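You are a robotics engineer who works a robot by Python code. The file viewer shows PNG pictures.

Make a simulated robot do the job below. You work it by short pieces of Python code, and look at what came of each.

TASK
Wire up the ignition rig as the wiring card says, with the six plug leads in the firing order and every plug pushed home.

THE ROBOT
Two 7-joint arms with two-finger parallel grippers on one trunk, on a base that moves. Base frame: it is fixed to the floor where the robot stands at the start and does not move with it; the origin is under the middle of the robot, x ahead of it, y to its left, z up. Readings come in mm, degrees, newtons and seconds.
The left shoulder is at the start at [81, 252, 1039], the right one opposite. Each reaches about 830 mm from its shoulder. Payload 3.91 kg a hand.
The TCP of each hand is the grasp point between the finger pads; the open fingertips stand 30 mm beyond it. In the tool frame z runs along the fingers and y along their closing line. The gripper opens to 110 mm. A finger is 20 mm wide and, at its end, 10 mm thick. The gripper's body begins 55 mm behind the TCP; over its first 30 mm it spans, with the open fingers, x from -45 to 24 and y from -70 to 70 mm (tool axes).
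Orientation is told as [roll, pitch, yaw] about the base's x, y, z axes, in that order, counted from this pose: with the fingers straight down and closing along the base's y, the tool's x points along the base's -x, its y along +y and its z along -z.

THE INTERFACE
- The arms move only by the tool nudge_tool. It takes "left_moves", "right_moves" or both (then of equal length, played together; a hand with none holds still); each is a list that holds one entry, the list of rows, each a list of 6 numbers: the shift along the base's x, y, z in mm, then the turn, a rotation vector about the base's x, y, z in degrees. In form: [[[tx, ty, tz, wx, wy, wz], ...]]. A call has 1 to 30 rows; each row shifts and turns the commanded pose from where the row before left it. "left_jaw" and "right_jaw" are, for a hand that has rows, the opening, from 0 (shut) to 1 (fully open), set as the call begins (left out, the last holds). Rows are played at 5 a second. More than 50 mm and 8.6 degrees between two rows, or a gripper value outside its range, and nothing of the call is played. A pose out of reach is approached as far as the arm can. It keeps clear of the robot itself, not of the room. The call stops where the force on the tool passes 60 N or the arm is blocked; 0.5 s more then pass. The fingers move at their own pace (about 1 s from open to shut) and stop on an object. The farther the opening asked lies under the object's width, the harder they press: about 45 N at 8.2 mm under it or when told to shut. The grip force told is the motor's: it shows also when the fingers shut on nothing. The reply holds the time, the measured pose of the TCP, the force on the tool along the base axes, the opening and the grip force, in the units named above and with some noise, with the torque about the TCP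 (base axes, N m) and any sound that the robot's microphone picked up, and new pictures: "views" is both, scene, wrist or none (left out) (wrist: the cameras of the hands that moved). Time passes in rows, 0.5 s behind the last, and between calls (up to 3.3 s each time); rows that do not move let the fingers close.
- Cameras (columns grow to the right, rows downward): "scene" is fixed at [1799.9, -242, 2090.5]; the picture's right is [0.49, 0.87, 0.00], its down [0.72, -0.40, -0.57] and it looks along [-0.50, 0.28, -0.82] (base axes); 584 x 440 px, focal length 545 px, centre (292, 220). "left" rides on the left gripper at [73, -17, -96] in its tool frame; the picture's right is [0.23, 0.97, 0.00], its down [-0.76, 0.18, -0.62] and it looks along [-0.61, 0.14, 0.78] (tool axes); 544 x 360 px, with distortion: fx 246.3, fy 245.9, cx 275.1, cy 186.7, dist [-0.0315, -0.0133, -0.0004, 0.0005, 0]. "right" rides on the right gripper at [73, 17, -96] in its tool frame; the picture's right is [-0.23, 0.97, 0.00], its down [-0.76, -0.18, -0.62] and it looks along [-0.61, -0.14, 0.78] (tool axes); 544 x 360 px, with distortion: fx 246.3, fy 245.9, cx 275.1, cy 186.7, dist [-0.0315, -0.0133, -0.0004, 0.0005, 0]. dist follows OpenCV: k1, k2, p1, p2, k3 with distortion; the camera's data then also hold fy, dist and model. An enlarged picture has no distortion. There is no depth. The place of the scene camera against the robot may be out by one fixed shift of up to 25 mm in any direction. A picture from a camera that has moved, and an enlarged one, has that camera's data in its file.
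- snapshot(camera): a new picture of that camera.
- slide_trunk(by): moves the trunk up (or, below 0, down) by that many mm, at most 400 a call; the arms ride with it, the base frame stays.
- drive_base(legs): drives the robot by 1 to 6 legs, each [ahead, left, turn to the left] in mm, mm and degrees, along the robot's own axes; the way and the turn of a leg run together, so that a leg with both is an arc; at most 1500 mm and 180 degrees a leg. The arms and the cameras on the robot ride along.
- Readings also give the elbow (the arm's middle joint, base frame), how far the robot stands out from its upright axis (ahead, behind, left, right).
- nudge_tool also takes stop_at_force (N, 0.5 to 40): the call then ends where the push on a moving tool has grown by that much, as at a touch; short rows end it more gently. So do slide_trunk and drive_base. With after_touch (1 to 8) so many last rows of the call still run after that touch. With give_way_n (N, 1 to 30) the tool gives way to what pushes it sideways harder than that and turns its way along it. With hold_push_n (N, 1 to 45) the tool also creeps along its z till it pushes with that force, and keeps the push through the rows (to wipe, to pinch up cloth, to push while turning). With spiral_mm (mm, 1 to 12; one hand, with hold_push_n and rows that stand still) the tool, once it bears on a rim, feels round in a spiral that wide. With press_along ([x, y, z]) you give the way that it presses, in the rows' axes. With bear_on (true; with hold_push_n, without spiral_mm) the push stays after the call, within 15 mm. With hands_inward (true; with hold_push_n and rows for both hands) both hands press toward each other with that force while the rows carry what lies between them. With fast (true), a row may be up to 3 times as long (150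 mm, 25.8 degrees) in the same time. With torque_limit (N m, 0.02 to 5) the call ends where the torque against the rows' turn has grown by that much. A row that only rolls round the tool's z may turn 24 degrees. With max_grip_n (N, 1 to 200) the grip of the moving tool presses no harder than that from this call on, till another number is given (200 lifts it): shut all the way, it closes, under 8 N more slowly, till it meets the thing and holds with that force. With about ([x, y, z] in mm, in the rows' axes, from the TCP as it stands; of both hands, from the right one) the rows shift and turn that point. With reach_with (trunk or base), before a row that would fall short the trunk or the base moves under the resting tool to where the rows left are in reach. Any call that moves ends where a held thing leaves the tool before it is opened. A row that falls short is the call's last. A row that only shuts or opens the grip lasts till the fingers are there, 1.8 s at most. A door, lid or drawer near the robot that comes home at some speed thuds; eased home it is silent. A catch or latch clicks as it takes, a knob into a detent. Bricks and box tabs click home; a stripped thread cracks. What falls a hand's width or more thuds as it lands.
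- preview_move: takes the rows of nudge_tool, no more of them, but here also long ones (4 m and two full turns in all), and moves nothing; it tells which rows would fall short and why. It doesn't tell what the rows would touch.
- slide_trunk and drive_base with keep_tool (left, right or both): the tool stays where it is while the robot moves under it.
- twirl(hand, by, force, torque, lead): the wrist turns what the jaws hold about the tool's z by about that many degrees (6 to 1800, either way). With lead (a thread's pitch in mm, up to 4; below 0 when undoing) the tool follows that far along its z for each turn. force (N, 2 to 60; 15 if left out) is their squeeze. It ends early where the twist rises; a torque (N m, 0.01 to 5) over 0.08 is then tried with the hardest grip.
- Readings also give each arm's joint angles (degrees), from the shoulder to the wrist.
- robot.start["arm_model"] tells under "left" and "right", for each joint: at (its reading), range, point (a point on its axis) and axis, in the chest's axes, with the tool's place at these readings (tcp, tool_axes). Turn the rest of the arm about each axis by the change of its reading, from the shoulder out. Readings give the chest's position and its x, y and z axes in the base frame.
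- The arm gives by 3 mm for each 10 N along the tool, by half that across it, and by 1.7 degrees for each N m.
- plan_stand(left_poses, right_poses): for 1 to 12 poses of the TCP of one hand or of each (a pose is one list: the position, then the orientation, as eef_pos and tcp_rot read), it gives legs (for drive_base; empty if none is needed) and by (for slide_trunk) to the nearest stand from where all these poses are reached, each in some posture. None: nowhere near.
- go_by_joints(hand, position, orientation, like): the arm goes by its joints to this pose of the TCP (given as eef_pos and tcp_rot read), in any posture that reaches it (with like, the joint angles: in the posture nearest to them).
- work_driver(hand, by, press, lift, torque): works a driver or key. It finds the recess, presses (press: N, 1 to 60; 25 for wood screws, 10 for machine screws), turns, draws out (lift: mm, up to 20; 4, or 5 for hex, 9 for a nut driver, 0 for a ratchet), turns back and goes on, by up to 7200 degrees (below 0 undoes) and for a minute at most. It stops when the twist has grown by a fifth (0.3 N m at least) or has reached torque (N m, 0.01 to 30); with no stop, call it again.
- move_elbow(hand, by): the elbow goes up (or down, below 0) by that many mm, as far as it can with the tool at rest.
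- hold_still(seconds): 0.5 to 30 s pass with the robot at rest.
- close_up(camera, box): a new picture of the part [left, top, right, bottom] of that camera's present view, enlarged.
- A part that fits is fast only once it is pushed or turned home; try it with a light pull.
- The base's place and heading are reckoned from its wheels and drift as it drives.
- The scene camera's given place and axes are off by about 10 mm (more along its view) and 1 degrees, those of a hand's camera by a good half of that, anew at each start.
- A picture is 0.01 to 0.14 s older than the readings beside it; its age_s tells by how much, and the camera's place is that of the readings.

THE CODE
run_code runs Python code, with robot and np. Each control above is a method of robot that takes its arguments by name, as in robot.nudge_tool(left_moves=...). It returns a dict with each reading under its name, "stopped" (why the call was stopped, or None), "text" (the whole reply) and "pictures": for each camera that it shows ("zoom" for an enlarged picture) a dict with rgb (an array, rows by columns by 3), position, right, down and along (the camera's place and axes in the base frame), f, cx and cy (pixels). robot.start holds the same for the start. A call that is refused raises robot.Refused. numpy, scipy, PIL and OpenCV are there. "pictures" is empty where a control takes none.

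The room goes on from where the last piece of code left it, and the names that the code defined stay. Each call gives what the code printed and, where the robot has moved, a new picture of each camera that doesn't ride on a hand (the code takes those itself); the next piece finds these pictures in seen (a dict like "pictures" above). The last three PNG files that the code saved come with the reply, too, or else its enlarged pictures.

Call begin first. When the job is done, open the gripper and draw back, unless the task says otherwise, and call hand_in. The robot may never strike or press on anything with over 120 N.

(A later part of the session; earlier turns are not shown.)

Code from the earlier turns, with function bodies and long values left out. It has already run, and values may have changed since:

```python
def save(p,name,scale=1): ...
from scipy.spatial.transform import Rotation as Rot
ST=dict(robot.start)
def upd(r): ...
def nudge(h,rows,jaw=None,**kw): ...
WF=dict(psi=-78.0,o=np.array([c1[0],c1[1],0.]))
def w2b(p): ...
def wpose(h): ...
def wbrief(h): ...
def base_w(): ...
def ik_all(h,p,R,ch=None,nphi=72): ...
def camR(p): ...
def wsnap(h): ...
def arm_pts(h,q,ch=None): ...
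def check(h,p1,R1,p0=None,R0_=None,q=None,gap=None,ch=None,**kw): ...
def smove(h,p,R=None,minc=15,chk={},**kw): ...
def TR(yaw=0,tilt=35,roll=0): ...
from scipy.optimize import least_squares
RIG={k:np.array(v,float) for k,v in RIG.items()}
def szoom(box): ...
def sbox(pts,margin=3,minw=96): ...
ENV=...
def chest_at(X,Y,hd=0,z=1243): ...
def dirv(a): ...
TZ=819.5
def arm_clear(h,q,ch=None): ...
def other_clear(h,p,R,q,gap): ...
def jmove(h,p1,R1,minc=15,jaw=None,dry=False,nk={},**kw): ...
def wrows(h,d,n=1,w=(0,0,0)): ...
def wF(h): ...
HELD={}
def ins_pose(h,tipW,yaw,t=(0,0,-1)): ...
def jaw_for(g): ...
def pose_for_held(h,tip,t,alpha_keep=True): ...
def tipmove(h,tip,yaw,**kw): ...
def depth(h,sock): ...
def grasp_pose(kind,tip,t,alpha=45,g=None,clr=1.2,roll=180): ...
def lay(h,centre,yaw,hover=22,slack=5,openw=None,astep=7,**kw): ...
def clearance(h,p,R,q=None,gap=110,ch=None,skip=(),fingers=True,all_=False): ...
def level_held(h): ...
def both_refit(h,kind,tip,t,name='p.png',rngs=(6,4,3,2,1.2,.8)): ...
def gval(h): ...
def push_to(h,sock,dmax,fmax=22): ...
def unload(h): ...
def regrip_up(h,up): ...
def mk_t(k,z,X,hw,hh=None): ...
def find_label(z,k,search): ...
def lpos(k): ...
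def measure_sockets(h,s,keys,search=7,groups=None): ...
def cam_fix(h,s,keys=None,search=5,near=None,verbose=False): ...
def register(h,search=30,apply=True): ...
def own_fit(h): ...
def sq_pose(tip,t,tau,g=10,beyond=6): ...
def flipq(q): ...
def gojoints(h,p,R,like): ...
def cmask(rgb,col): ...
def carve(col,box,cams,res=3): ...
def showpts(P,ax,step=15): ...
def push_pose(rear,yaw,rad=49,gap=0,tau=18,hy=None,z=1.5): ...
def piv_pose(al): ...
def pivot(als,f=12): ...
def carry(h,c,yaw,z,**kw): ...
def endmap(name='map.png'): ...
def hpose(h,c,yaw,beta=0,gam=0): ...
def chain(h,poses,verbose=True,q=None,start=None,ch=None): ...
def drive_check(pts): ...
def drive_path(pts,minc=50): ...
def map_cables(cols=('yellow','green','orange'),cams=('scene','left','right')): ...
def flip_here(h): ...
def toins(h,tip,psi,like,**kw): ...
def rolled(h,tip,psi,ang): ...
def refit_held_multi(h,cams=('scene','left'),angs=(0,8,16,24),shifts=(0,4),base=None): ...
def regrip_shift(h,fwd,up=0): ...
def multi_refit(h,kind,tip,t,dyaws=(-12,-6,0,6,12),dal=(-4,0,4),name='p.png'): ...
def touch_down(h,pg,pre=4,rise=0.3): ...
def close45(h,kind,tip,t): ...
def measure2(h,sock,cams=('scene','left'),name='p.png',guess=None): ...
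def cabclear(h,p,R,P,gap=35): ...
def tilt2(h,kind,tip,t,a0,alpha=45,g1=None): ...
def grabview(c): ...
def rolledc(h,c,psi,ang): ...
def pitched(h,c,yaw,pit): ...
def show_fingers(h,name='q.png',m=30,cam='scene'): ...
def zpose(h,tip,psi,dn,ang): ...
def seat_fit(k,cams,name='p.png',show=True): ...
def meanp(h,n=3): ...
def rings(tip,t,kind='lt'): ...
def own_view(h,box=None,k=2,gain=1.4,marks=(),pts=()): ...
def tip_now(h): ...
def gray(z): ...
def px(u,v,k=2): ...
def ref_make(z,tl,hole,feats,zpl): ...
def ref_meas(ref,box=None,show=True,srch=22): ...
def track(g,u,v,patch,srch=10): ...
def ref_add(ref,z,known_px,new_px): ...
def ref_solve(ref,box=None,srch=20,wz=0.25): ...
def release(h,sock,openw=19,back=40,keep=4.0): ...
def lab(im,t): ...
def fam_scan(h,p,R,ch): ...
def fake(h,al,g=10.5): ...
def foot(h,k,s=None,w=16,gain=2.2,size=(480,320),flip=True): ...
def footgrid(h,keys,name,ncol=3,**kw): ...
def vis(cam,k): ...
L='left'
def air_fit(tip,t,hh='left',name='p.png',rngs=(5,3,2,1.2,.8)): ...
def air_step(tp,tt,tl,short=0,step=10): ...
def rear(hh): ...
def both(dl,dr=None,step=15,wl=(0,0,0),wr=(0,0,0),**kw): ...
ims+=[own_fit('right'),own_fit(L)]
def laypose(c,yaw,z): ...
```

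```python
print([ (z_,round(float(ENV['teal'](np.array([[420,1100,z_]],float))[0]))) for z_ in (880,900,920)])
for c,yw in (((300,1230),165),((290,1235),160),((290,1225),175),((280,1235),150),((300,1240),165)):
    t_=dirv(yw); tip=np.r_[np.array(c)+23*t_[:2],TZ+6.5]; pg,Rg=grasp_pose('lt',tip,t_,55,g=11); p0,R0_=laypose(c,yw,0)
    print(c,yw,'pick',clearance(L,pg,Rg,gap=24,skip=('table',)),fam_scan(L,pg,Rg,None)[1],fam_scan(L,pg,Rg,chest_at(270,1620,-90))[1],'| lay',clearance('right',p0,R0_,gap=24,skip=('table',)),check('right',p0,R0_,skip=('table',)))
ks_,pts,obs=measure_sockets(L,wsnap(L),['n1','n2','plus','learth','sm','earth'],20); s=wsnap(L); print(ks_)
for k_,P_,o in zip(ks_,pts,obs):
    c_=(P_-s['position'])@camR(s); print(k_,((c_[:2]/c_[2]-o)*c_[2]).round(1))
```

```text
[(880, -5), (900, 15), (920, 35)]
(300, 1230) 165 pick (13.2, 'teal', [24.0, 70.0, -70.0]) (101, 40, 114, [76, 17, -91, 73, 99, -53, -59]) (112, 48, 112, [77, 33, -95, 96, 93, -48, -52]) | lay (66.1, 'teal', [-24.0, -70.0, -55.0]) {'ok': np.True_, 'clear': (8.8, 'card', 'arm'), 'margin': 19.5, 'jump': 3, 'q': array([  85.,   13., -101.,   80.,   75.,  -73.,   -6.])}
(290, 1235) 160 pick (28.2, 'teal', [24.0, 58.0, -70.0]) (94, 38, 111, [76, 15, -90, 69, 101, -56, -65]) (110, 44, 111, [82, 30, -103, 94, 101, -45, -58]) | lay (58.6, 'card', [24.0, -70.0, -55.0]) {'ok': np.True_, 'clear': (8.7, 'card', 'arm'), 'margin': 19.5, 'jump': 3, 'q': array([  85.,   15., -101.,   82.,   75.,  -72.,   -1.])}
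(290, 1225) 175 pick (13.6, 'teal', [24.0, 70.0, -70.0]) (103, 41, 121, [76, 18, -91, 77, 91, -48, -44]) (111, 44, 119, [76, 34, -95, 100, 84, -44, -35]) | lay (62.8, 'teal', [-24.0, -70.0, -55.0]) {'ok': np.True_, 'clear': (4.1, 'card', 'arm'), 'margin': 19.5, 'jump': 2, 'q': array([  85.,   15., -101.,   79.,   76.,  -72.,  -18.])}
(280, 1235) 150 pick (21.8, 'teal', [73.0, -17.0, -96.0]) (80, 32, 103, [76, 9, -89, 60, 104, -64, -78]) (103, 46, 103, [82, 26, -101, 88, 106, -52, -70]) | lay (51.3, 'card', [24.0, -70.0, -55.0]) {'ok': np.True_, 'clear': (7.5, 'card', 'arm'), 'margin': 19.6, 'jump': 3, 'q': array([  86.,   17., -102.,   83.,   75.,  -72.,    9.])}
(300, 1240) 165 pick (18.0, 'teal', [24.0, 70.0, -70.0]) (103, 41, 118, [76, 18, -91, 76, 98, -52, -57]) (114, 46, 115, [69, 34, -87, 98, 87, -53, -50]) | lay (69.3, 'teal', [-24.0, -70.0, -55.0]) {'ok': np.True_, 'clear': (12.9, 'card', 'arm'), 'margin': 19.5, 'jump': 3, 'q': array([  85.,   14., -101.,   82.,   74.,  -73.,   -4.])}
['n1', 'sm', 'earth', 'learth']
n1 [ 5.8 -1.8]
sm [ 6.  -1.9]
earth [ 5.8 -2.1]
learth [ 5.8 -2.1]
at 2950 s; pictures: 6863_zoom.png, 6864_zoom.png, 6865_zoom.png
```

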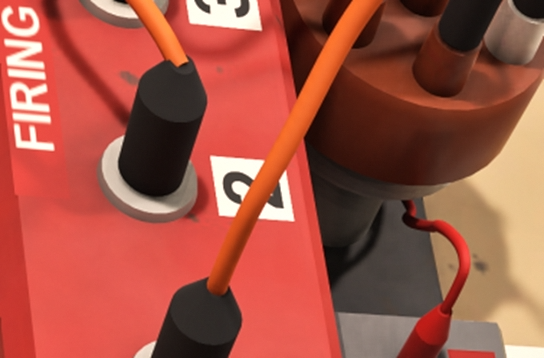

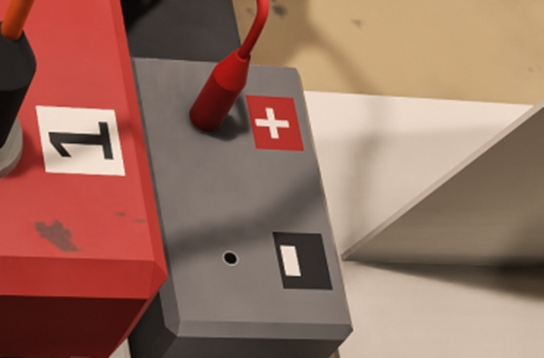

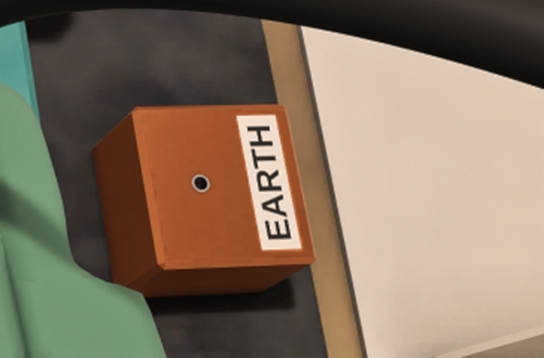

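```python
c,yw=(292,1238),160
for b in ((346,1691),(430,1690),(480,1690)):
    ch=chest_at(*b,-91); p0,R0_=laypose(c,yw,0); Q,E,m=ik_all('right',p0,R0_,ch,nphi=36); idx=[i for i in range(len(Q)) if Q[i,5]<0 and m[i]>8 and abs(Q[i,0]-70)<40]
    print(b,[(int(Q[i,0]),int(m[i]),int(arm_clear('right',Q[i],ch))) for i in idx])
    print('   left',fam_scan(L,*ins_pose(L,[500,1180,900],-100),ch)[1],clearance(L,*ins_pose(L,[500,1180,900],-100),gap=12))
A_=arm_pts('right',np.array([85.,14,-101,82,74,-73,-4])); print(A_.round())
```

```text
(346, 1691) [(108, 10, 16), (103, 18, 9), (98, 27, 7), (92, 36, 9), (85, 38, 13), (79, 35, 20), (72, 29, 28), (65, 23, 37), (59, 18, 48), (54, 13, 60), (49, 9, 72)]
   left (58, 23, 167, [24, 23, -30, 121, 1, -69, -149]) (56.7, 'teal', [-10.0, 16.0, 30.0])
(430, 1690) [(108, 10, 21), (103, 19, 16), (97, 29, 16), (90, 39, 20), (82, 40, 27), (74, 33, 35), (66, 26, 44), (59, 20, 55), (53, 15, 67), (47, 10, 80)]
   left (71, 28, 157, [32, 17, -44, 116, -8, -74, -139]) (56.7, 'teal', [-10.0, 16.0, 30.0])
(480, 1690) [(106, 14, 26), (100, 24, 24), (92, 35, 27), (84, 43, 34), (75, 36, 42), (67, 29, 51), (59, 22, 62), (52, 17, 73), (46, 11, 85)]
   left (83, 33, 209, [93, 20, -113, 111, 13, -76, -74]) (56.7, 'teal', [-10.0, 16.0, 30.0])
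[[  76. 1582. 1210.   62.]
 [  66. 1527. 1192.   62.]
 [  56. 1473. 1174.   62.]
 [  45. 1418. 1156.   62.]
 [  35. 1363. 1138.   62.]
 [  75. 1345. 1123.   62.]
 [ 112. 1327. 1110.   65.]
 [ 149. 1310. 1096.   68.]
 [ 186. 1293. 1083.   65.]
 [ 223. 1275. 1069.   55.]
 [ 260. 1258. 1056.   45.]]
at 2950 s; pictures: none, as the robot has not moved
```

```python
def both_to(pl,Rl,pr,Rr,step=12,**kw):
    a,Ra=wpose(L); b,Rb=wpose('right'); cl=check(L,pl,Rl); cr=check('right',pr,Rr,skip=('table',)); print('plan L',cl['clear'],cl['margin'],'R',cr['clear'],cr['margin'])
    if not(cl['ok'] and cr['ok']) or min(cl['clear'][0],cr['clear'][0])<20: raise RuntimeError('tight')
    both(pl-a,pr-b,step=step,wl=Rot.from_matrix(Rl@Ra.T).as_rotvec(degrees=True),wr=Rot.from_matrix(Rr@Rb.T).as_rotvec(degrees=True),**kw)
    q=np.array(ST['right_joint angles']); print('arm clear',round(arm_clear('right',q)),'other',round(other_clear('right',*wpose('right'),q,12)),'span',round(np.linalg.norm(rear(L)-rear('right'))))
both_to(*ins_pose(L,[535,1190,1030],-100),*laypose((340,1248),-178,190),stop_at_force=4)
r=upd(robot.move_elbow(hand='right',by=-130)); wbrief('right'); print(arm_clear('right',np.array(ST['right_joint angles'])))
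save(szoom([380,230,584,440]),'a.png',1.7)
```

```text
plan L (178.4, 'teal', [-10.0, 16.0, 30.0]) 10.0 R (83.9, 'card', 'arm') 19.1
left W [ 539.56 1209.97 1073.2 ] z [-0.15, -0.81, -0.57] x [-0.1, -0.56, 0.82] F [-0.19 -0.67 -0.9 ] gap 11.3 g 45.2 q [108, 56, -109, 134, 25, -65, -91] elb [ 853. 1451. 1252.] stop None
right W [ 338.94 1247.3  1038.3 ] z [0.01, -0.01, -1.0] x [-1.0, -0.04, -0.01] F [ 0.36 -0.2  -0.1 ] gap 11.0 g 45.5 q [106, 12, -96, 91, 93, -84, -15] elb [  48. 1345. 1257.] stop None
arm clear 91 other 93 span 194
right W [ 339.07 1247.06 1038.  ] z [0.01, -0.01, -1.0] x [-1.0, -0.04, -0.01] F [ 0.29 -0.08  0.3 ] gap 11.0 g 44.9 q [80, 8, -64, 91, 67, -111, -20] elb [  70. 1361. 1128.] stop None
48.99864807669802
at 2958 s; pictures: scene, a.png
```

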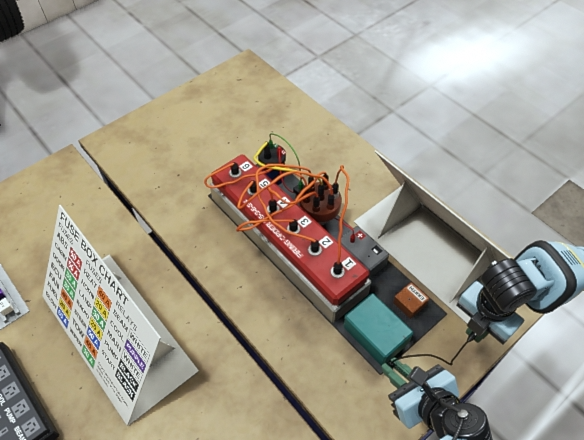

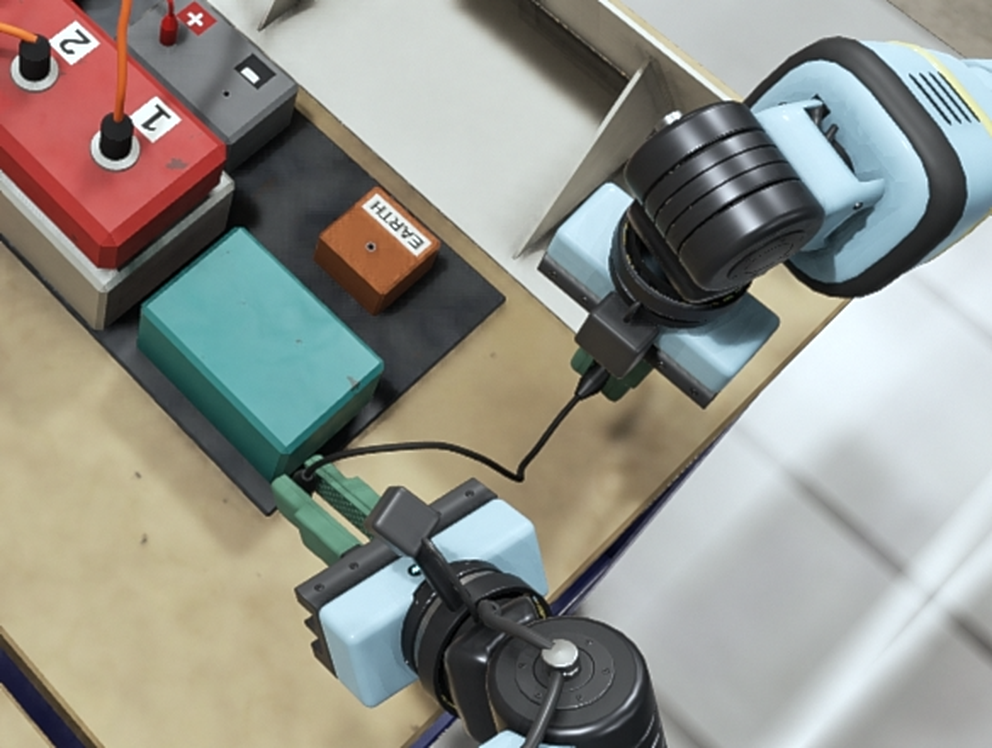

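```python
both_to(*ins_pose(L,[520,1188,945],-100),*laypose((333,1246),179,100),stop_at_force=4)
both_to(*ins_pose(L,[505,1188,885],-100),*laypose((324,1245),175,35),stop_at_force=4)
save(szoom([380,230,584,440]),'a.png',1.7); save(wsnap('right'),'r.png',2)
```

```text
plan L (99.8, 'teal', [-10.0, 16.0, 30.0]) 11.9 R (37.2, 'card', 'arm') 7.8
left W [ 520.87 1208.83  987.  ] z [-0.14, -0.81, -0.57] x [-0.1, -0.56, 0.82] F [ 0.46 -0.23  0.4 ] gap 11.3 g 44.9 q [97, 50, -113, 127, 10, -66, -83] elb [ 830. 1425. 1205.] stop None
right W [ 331.41 1246.38  950.4 ] z [-0.0, 0.0, -1.0] x [-1.0, 0.02, 0.0] F [-0.93  0.78  0.4 ] gap 11.0 g 45.2 q [78, 11, -76, 89, 66, -98, -17] elb [  53. 1370. 1108.] stop None
arm clear 34 other 81 span 184
plan L (56.1, 'teal', [10.0, 16.0, 30.0]) 18.9 R (35.6, 'card', 'arm') 17.9
left W [ 508.39 1206.48  928.3 ] z [-0.15, -0.81, -0.57] x [-0.1, -0.56, 0.82] F [ 0.11 -0.34  0.3 ] gap 11.3 g 44.6 q [89, 45, -114, 120, 2, -64, -79] elb [ 809. 1414. 1172.] stop None
right W [ 324.34 1245.96  884.1 ] z [0.0, 0.0, -1.0] x [-1.0, 0.08, -0.0] F [0.14 0.89 0.3 ] gap 11.0 g 44.9 q [72, 12, -78, 84, 60, -92, -18] elb [  52. 1382. 1078.] stop None
arm clear 39 other 76 span 182
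at 2965 s; pictures: scene, a.png, r.png
```

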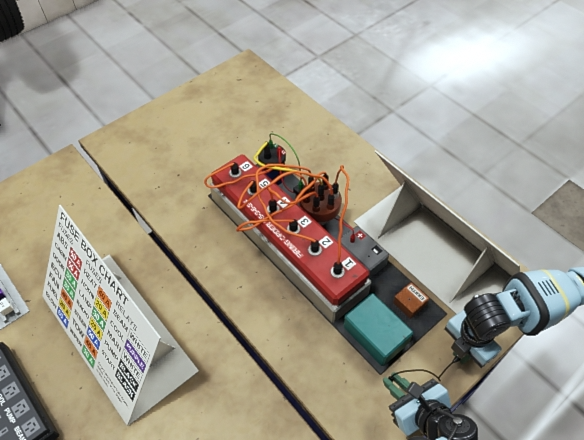

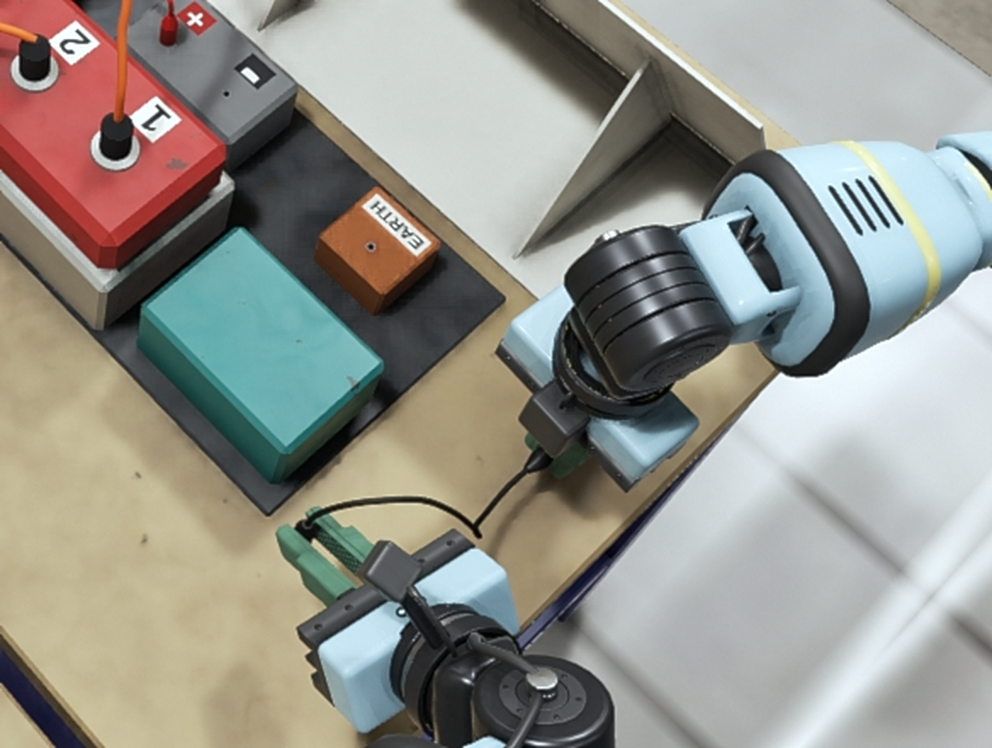

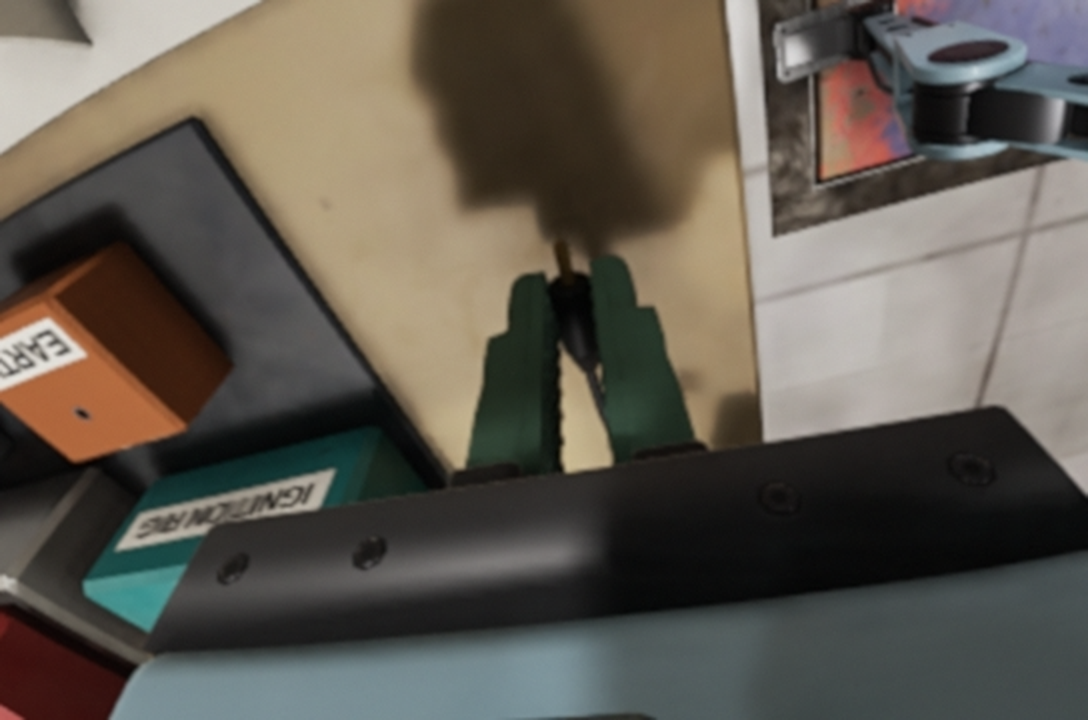

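```python
h='right'
tb,tt_=lay(h,(315,1243),170,hover=9,openw=19,stop_at_force=4); print(arm_clear('right',np.array(ST['right_joint angles'])))
nudge(h,wrows(h,[0,8,35],4)+[[0]*6],jaw=jaw_for(24),stop_at_force=4); robot.hold_still(seconds=.5)
tb,tt_=both_refit(h,'lt',tb,tt_,rngs=(5,3,2,1.2,.8)); save(szoom([400,310,520,420]),'a.png',1.7)
```

```text
right W [ 313.14 1243.36  857.4 ] z [0.0, 0.0, -1.0] x [-0.98, 0.18, 0.0] F [-0.78 -0.2   0.  ] gap 11.0 g 45.2 q [70, 13, -78, 82, 58, -89, -14] elb [  44. 1393. 1066.] stop None
touch True [-0.78 -1.19  0.71] F [-0.26  0.18 -0.1 ]
refit [ 294.11 1247.45  826.  ] 176.8 [(65, 26)]
43.84519105409049
refit [ 295.03 1248.85  826.  ] yaw 171.5 moved [ 0.92  1.41 -0.  ] [(112, 40), (102, 25)] body centre in tool [-5.21 -3.82 59.13]
at 2974 s; pictures: scene, q.png, p.png, a.png
```

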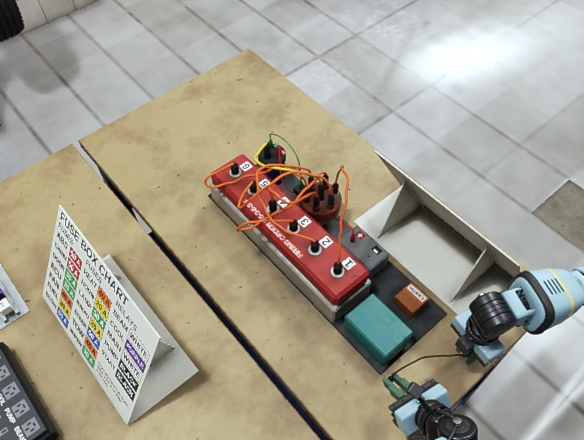

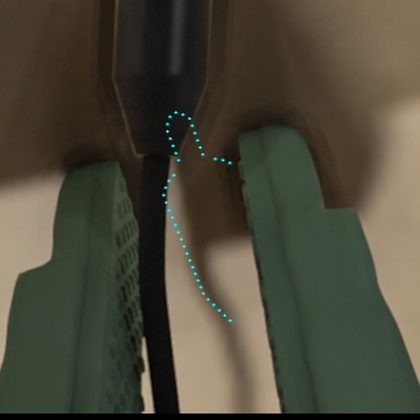

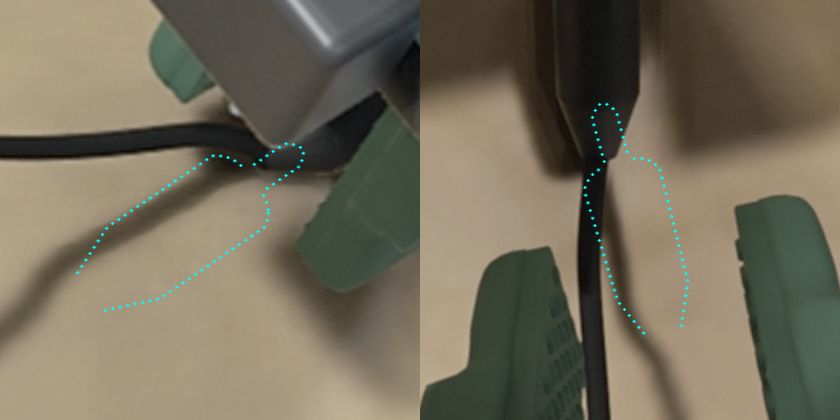

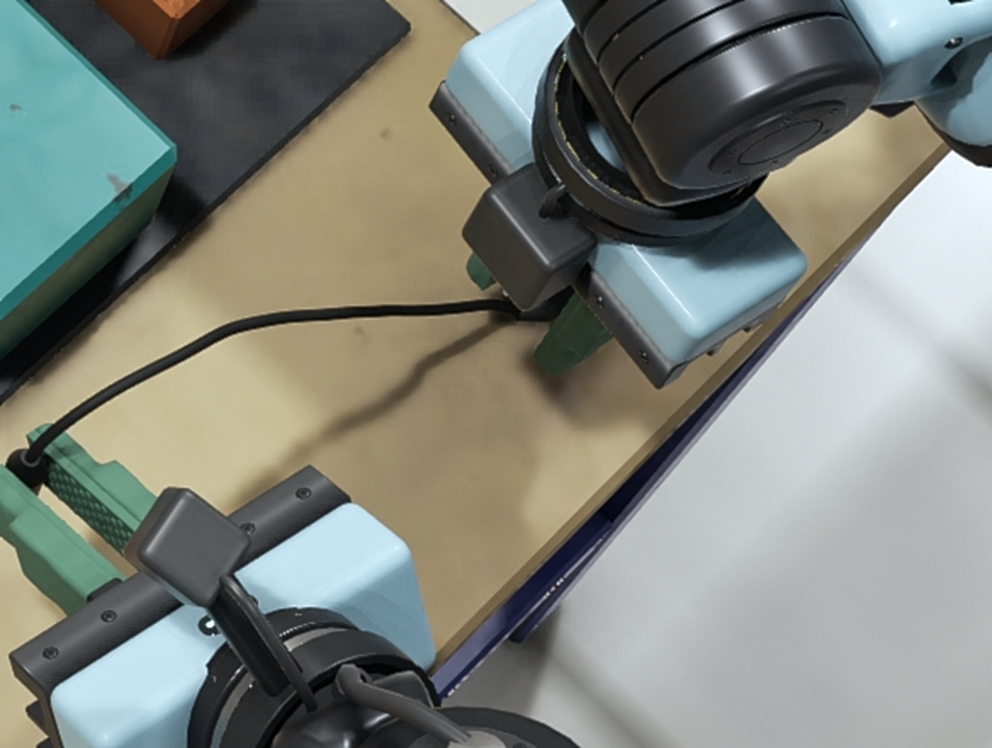

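```python
p,R=wpose(h)
smove(h,np.array([335,1265,960.]),R,step=12,stop_at_force=4,minc=20,chk=dict(skip=('table',))); print(arm_clear('right',np.array(ST['right_joint angles'])))
smove(h,np.array([320,1300,1100.]),R,step=20,stop_at_force=4,minc=25)
r=upd(robot.move_elbow(hand='right',by=120)); wbrief(h)
smove(h,np.array([260,1290,1230.]),R,step=25,stop_at_force=5,minc=30)
c=jmove(h,np.array([110,1250,1275.]),TR(-85,48,0),dry=True)
if c['ok'] and c['clear'][0]>50 and c['margin']>5: jmove(h,np.array([110,1250,1275.]),TR(-85,48,0),jaw=jaw_for(60),nk=dict(stop_at_force=6))
z=szoom([380,270,530,420]); save(z,'a.png',1.7); save(wsnap(L),'l.png',2)
```

```text
right W [ 334.62 1266.14  959.7 ] z [0.0, 0.0, -1.0] x [-0.98, 0.17, -0.0] F [0.02 0.82 0.  ] gap 24.2 g 0.1 q [76, 11, -73, 93, 64, -102, -6] elb [  50. 1377. 1100.] stop None
44.203365173051196
right W [ 319.44 1299.31 1101.3 ] z [0.0, 0.0, -1.0] x [-0.98, 0.17, -0.0] F [-0.16 -0.58 -0.3 ] gap 24.2 g 0.0 q [100, 16, -79, 104, 90, -100, 6] elb [  21. 1351. 1237.] stop None
right W [ 320.1  1298.71 1100.4 ] z [0.0, 0.0, -1.0] x [-0.98, 0.17, -0.0] F [ 0.02 -0.32  0.1 ] gap 24.2 g 0.2 q [124, 16, -106, 104, 108, -76, 2] elb [  27. 1370. 1351.] stop None
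right W [ 260.15 1290.24 1230.5 ] z [0.0, 0.0, -1.0] x [-0.98, 0.17, -0.0] F [-0.56 -0.16  1.1 ] gap 24.2 g 0.0 q [135, 25, -99, 100, 120, -90, -8] elb [ -23. 1408. 1405.] stop None
{'ok': True, 'clear': (119.2, 'card', [10.0, 22.0, 30.0]), 'other': 270, 'margin': 14, 'jump': 8, 'q1': [140, 59, -99, 130, 76, -75, -112], 'n': 16}
right W [ 109.36 1250.64 1273.3 ] z [0.07, -0.74, -0.67] x [0.06, -0.67, 0.74] F [0.02 0.82 0.  ] gap 60.2 g 0.0 q [138, 59, -96, 130, 76, -77, -112] elb [-179. 1521. 1348.] stop None
at 2998 s; pictures: scene, a.png, l.png
```

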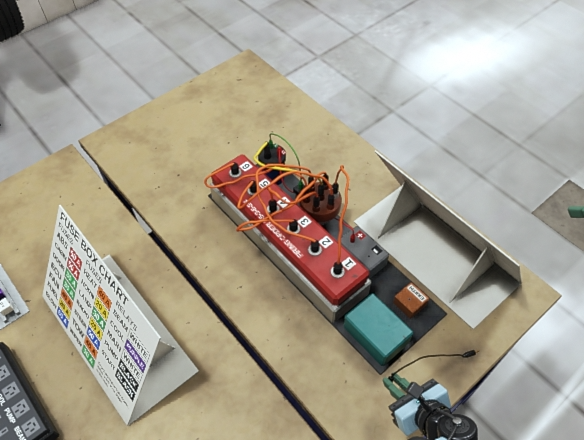

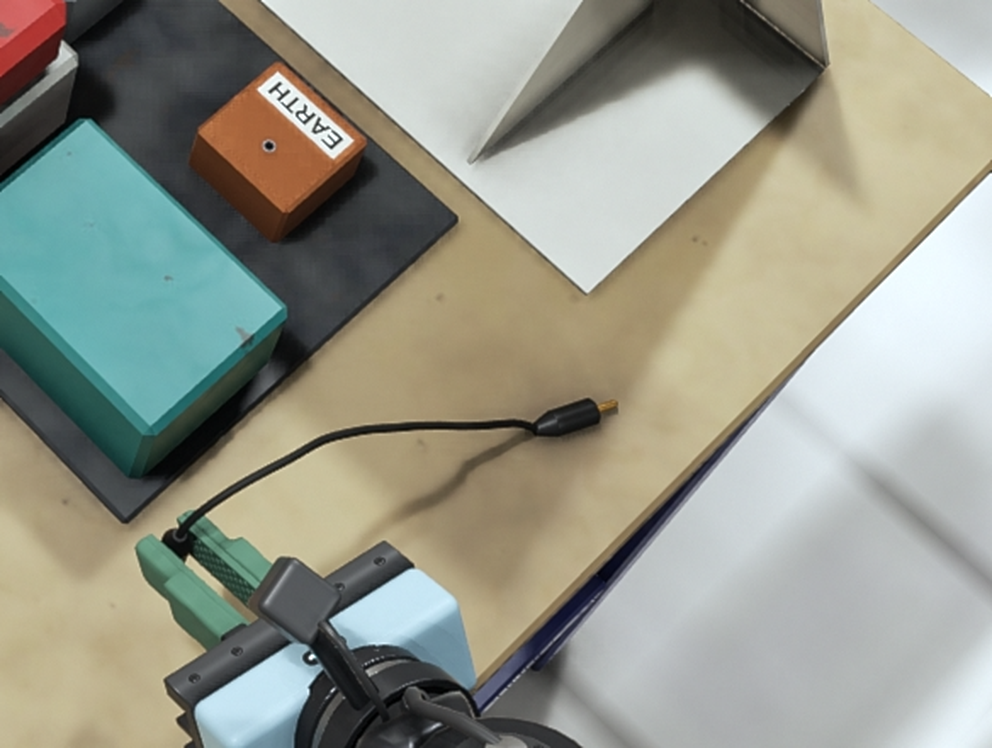

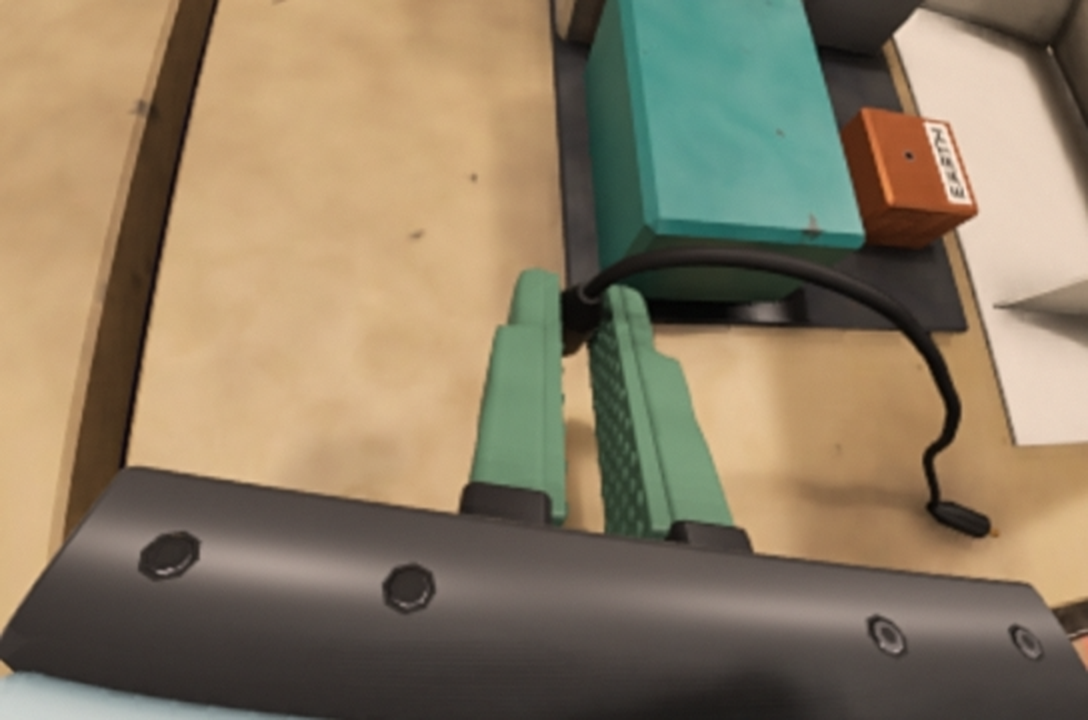

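```python
h='left'
WL=[([490,1160,915],-102),([440,1115,915],-104),([375,1085,915],-105)]
print(chain(h,[ins_pose(h,*w) for w in WL]+[ins_pose(h,RIG['earth']+[0,0,30],-105),ins_pose(h,RIG['earth']-[0,0,12],-105)]))
ims=[]
for w in WL:
    tipmove(h,*w,step=8,astep=3,minc=8,stop_at_force=3); ims.append(szoom([370,260,530,410])['rgb'])
save(np.hstack(ims),'a.png'); save(wsnap(h),'l.png',2)
```

```text
[ 494. 1180.  958.] {'ok': np.True_, 'clear': (51.2, 'teal', [-10.0, 20.0, 30.0]), 'margin': 24.3, 'jump': 5, 'q': [96.0, 43.0, -115.0, 118.0, 9.0, -61.0, -81.0]}
[ 445. 1134.  958.] {'ok': np.True_, 'clear': (47.1, 'teal', [-10.0, -10.0, 30.0]), 'margin': 29.3, 'jump': 4, 'q': [94.0, 34.0, -109.0, 107.0, 14.0, -57.0, -86.0]}
[ 380. 1104.  958.] {'ok': np.True_, 'clear': (47.1, 'teal', [-10.0, -10.0, 30.0]), 'margin': 39.8, 'jump': 4, 'q': [90.0, 23.0, -104.0, 95.0, 18.0, -57.0, -91.0]}
[ 311. 1090.  939.] {'ok': np.True_, 'clear': (38.5, 'teal', [-10.0, -20.0, 30.0]), 'margin': 34.4, 'jump': 5, 'q': [85.0, 11.0, -99.0, 81.0, 17.0, -57.0, -95.0]}
[ 311. 1090.  897.] {'ok': np.True_, 'clear': (6.6, 'earth', [-10.0, -10.0, 30.0]), 'margin': 32.7, 'jump': 3, 'q': [81.0, 10.0, -100.0, 76.0, 12.0, -53.0, -93.0]}
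True
left W [ 492.88 1179.76  958.5 ] z [-0.17, -0.8, -0.57] x [-0.12, -0.56, 0.82] F [-0.31 -0.74 -0.8 ] gap 11.3 g 45.3 q [94, 44, -112, 119, 9, -61, -83] elb [ 801. 1403. 1188.] stop None
left W [ 446.92 1134.61  957.4 ] z [-0.2, -0.79, -0.58] x [-0.14, -0.56, 0.82] F [-0.23 -0.46  0.4 ] gap 11.3 g 44.6 q [94, 34, -111, 106, 14, -57, -85] elb [ 752. 1371. 1185.] stop None
left W [ 379.91 1104.43  956.4 ] z [-0.22, -0.79, -0.58] x [-0.15, -0.55, 0.82] F [-0.54 -0.06  0.  ] gap 11.3 g 45.0 q [93, 22, -109, 94, 18, -55, -88] elb [ 689. 1351. 1186.] stop None
at 3009 s; pictures: scene, a.png, l.png
```

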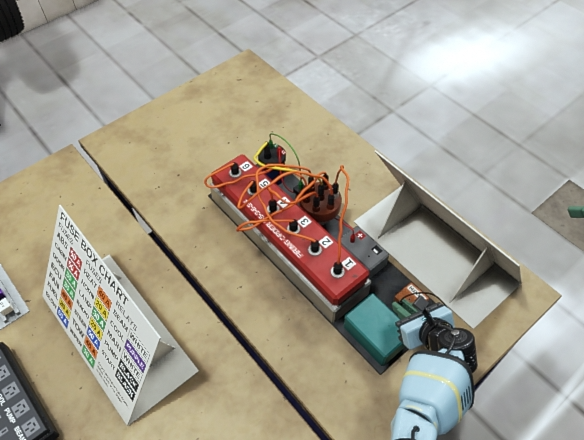

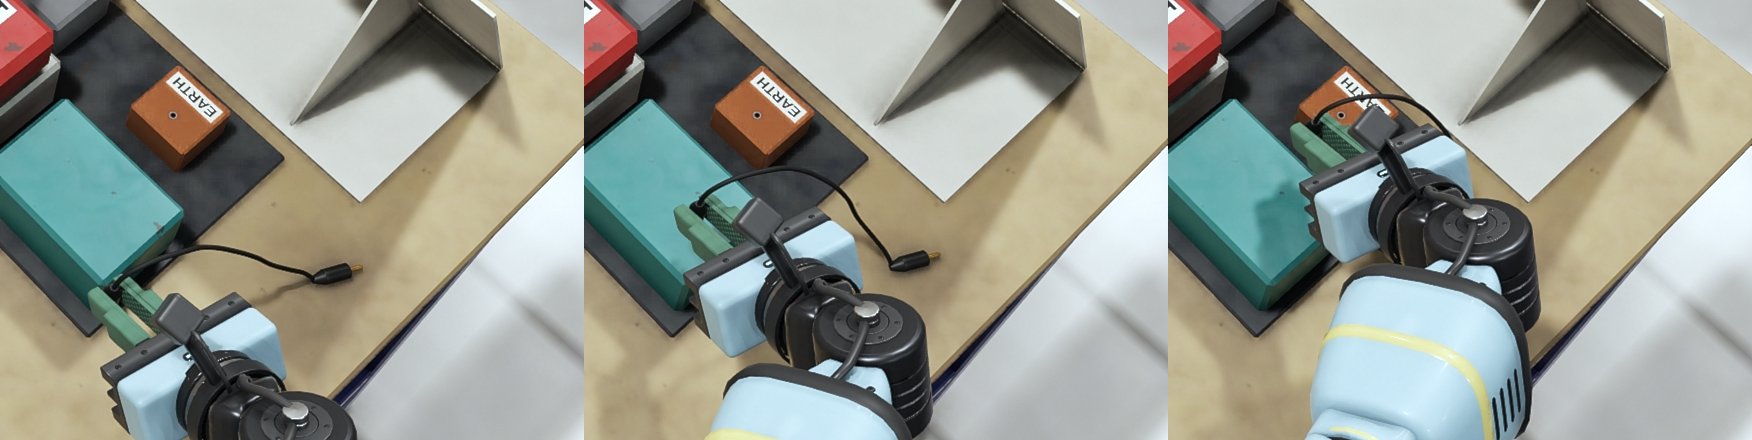

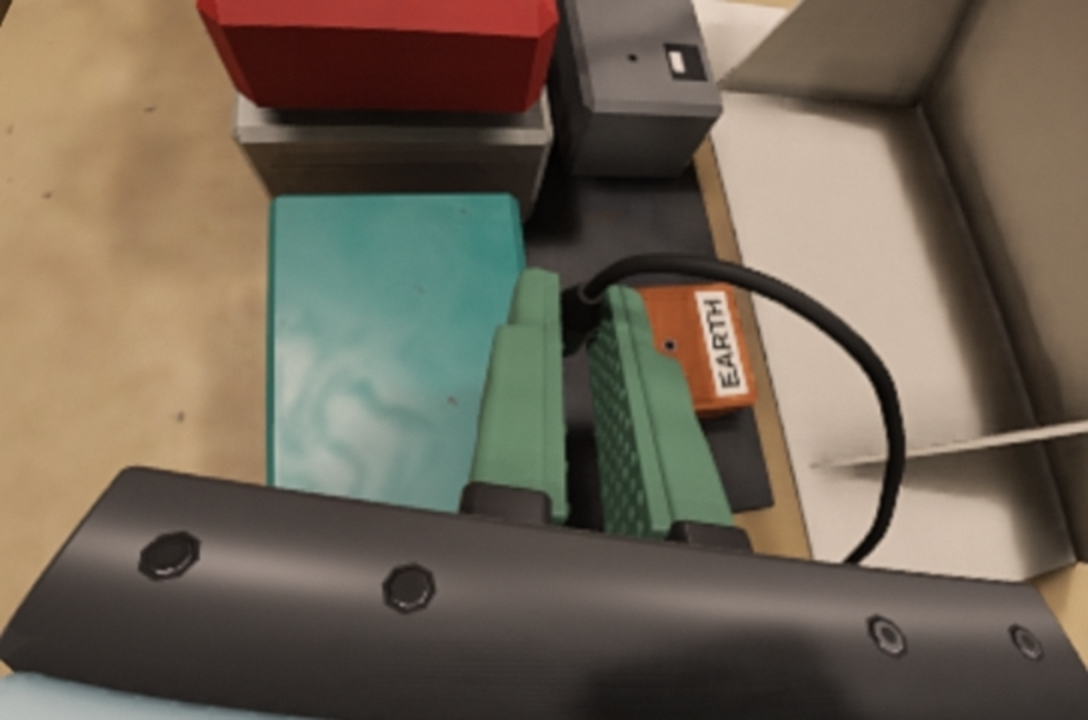

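```python
def reg_shift(h,keys,search=15,apply=True):
    s=wsnap(h); ks_,pts,obs=measure_sockets(h,s,keys,search); Rc=camR(s)
    if not len(ks_): print('none'); return None
    f=lambda x:(lambda c:((c[:,:2]/c[:,2:]-obs)*c[:,2:]).ravel())((pts+[x[0],x[1],0]-s['position'])@Rc)
    so=least_squares(f,np.zeros(2)); print('shift',ks_,so.x,'res',np.abs(so.fun).max().round(2))
    if apply: o=w2b(np.array([so.x[0],so.x[1],0])); WF['o']=np.r_[o[:2],0]
    return so.x
reg_shift(h,['earth','learth','sm']); reg_shift(h,['earth','learth','sm'],5,False); print(base_w())
psi=-100
tipmove(h,RIG['earth']+[20,0,42],psi,step=8,astep=3,minc=8,stop_at_force=3)
fw=dirv(psi); tipmove(h,RIG['earth']+fw*9+[0,0,8],psi,step=6,astep=3,minc=5,stop_at_force=3); robot.hold_still(seconds=.5)
z0,tl0=own_view(h,box=[225,110,355,230],marks=[RIG['earth']]); save(wsnap(h),'l.png',2); save(szoom(sbox([RIG['earth']+[0,0,15]],minw=50)),'a.png',1.5)
```

```text
shift ['sm', 'earth', 'learth'] [5.77 1.88] res 0.79
shift ['sm', 'earth', 'learth'] [-0.09 -0.03] res 0.73
[ 340.59 1689.73  -91.12]
left W [ 328.5  1091.05  952.  ] z [-0.14, -0.81, -0.57] x [-0.1, -0.56, 0.82] F [-0.15 -0.17 -0.2 ] gap 11.3 g 45.0 q [91, 12, -107, 85, 20, -60, -86] elb [ 627. 1339. 1169.] stop None
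left W [ 308.86 1081.24  916.9 ] z [-0.14, -0.81, -0.57] x [-0.11, -0.56, 0.82] F [-0.11  0.34 -0.3 ] gap 11.3 g 45.2 q [88, 7, -109, 75, 19, -56, -84] elb [ 596. 1341. 1149.] stop None
at 3018 s; pictures: scene, q.png, l.png, a.png
```

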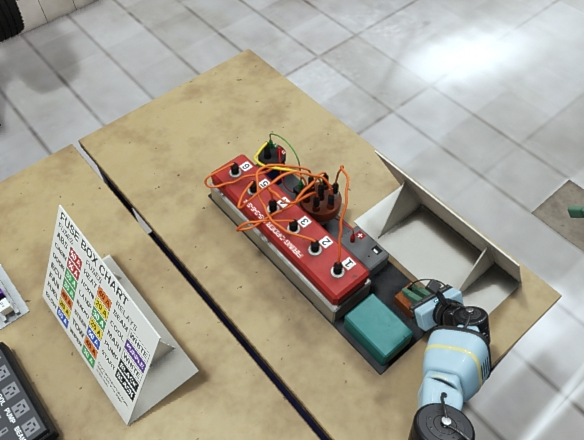

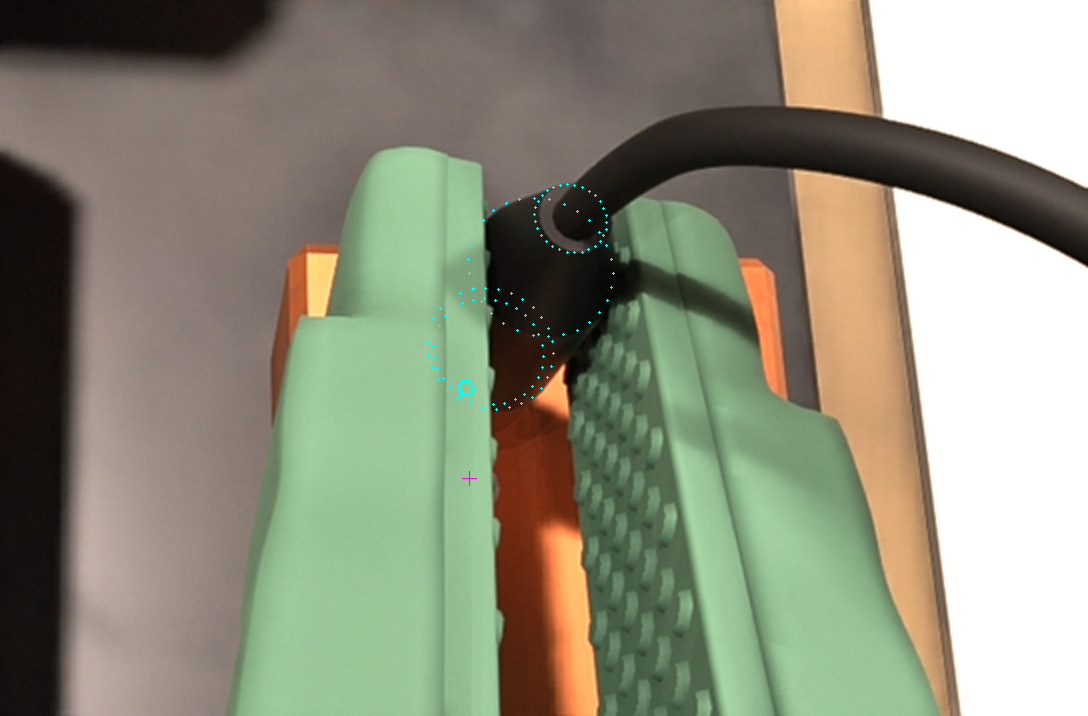

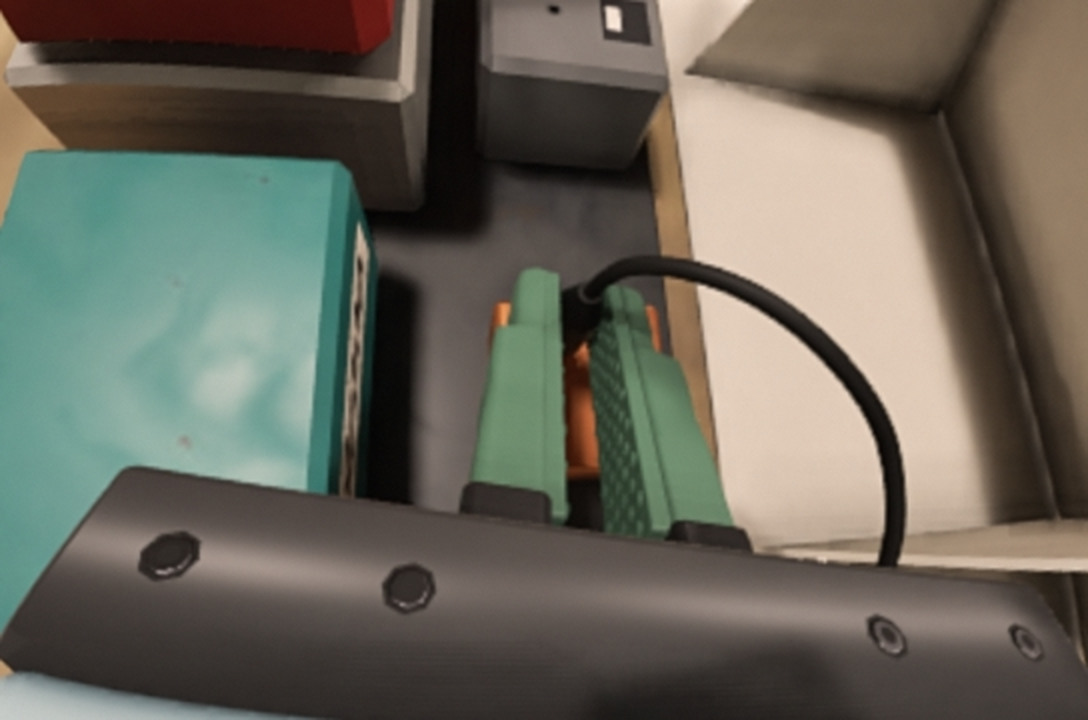

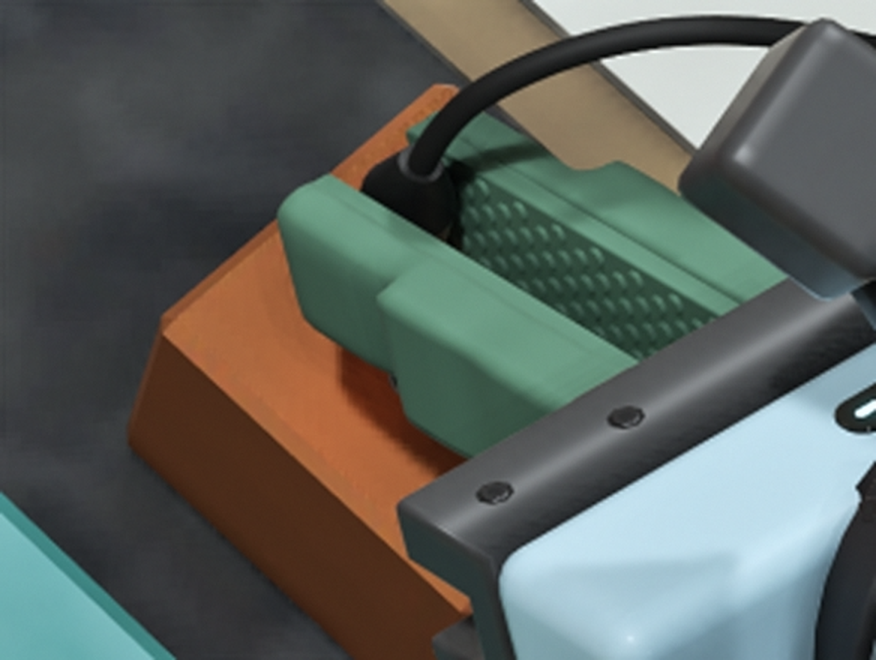

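```python
lf=np.cross([0,0,1],fw)
nudge(h,wrows(h,lf*7-fw*1,2)+[[0]*6]*2)
r=nudge(h,wrows(h,[0,0,-13],13)+[[0]*6]*2,stop_at_force=2.5); print(bool(r['stopped']),wF(h),depth(h,'earth'))
for i in range(4):
    if wF(h)[2]>1.0: break
    nudge(h,wrows(h,[0,0,-0.5],1)+[[0]*6]*2); print(wF(h),depth(h,'earth'))
robot.hold_still(seconds=.5); BOX=[235,120,365,240]
z0,tl0=own_view(h,box=BOX,marks=[RIG['earth']]); tip0=tl0[0]+tl0[1]@HELD[h]['tip']; print(tip0-RIG['earth'])
```

```text
True [-0.59 -0.25  1.1 ] 2.4435302777934567
[ 8.15 -9.36 -2.87]
at 3025 s; pictures: scene, q.png
```

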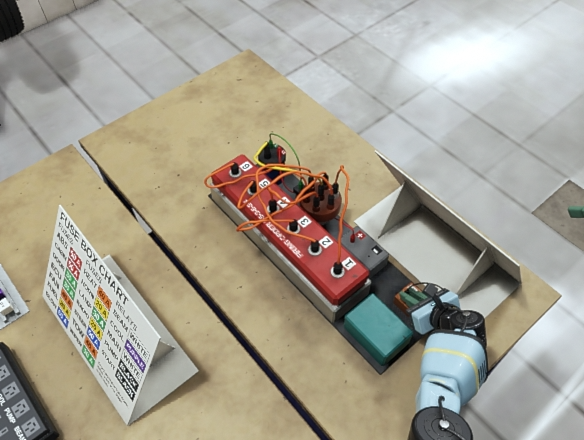

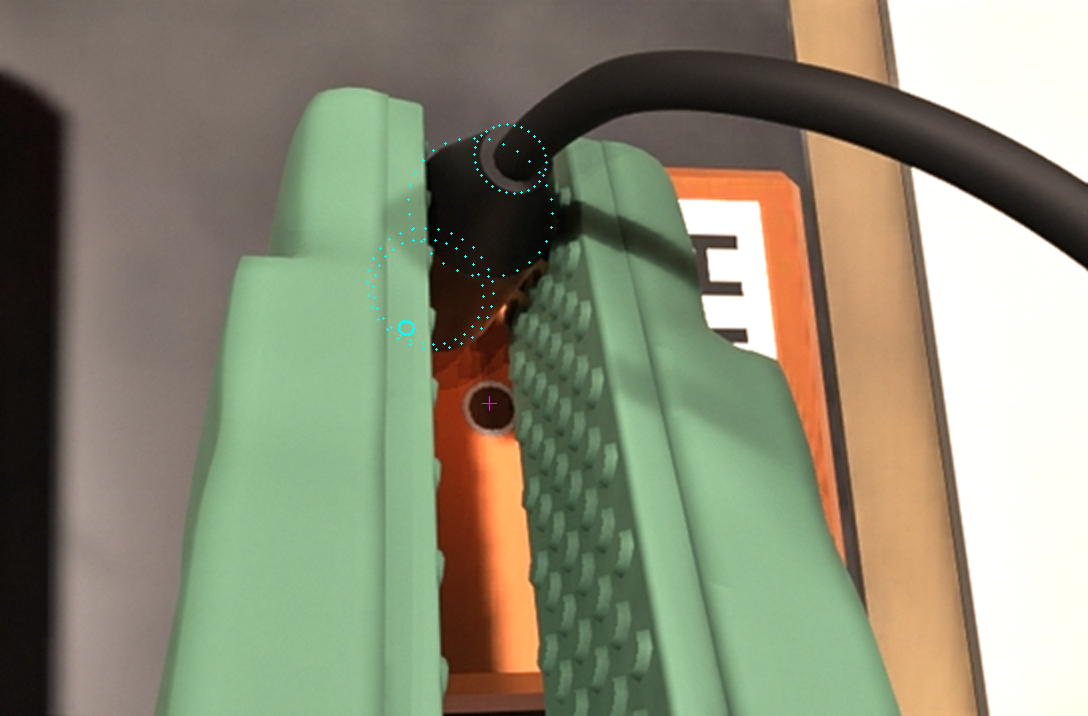

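```python
ref=ref_make(z0,tl0,(491,408),[(762,201),(790,178)],tip0[2])
e=tip0-ref['H']
nudge(h,wrows(h,[0,0,3.5],2)+wrows(h,[-e[0],-e[1],0],3)+[[0]*6]*2); robot.hold_still(seconds=.5)
BOX=[225,110,345,220]; e=ref_solve(ref,box=BOX); print(wF(h))
```

```text
tip - hole [ 9.04 -9.11  0.  ]
  n 1 tip-hole [-1.33 -0.53  3.12] shift [ 1.22  1.01 -0.  ] res 0.0
[-0.51  0.77 -0.2 ]
at 3027 s; pictures: scene, q.png
```

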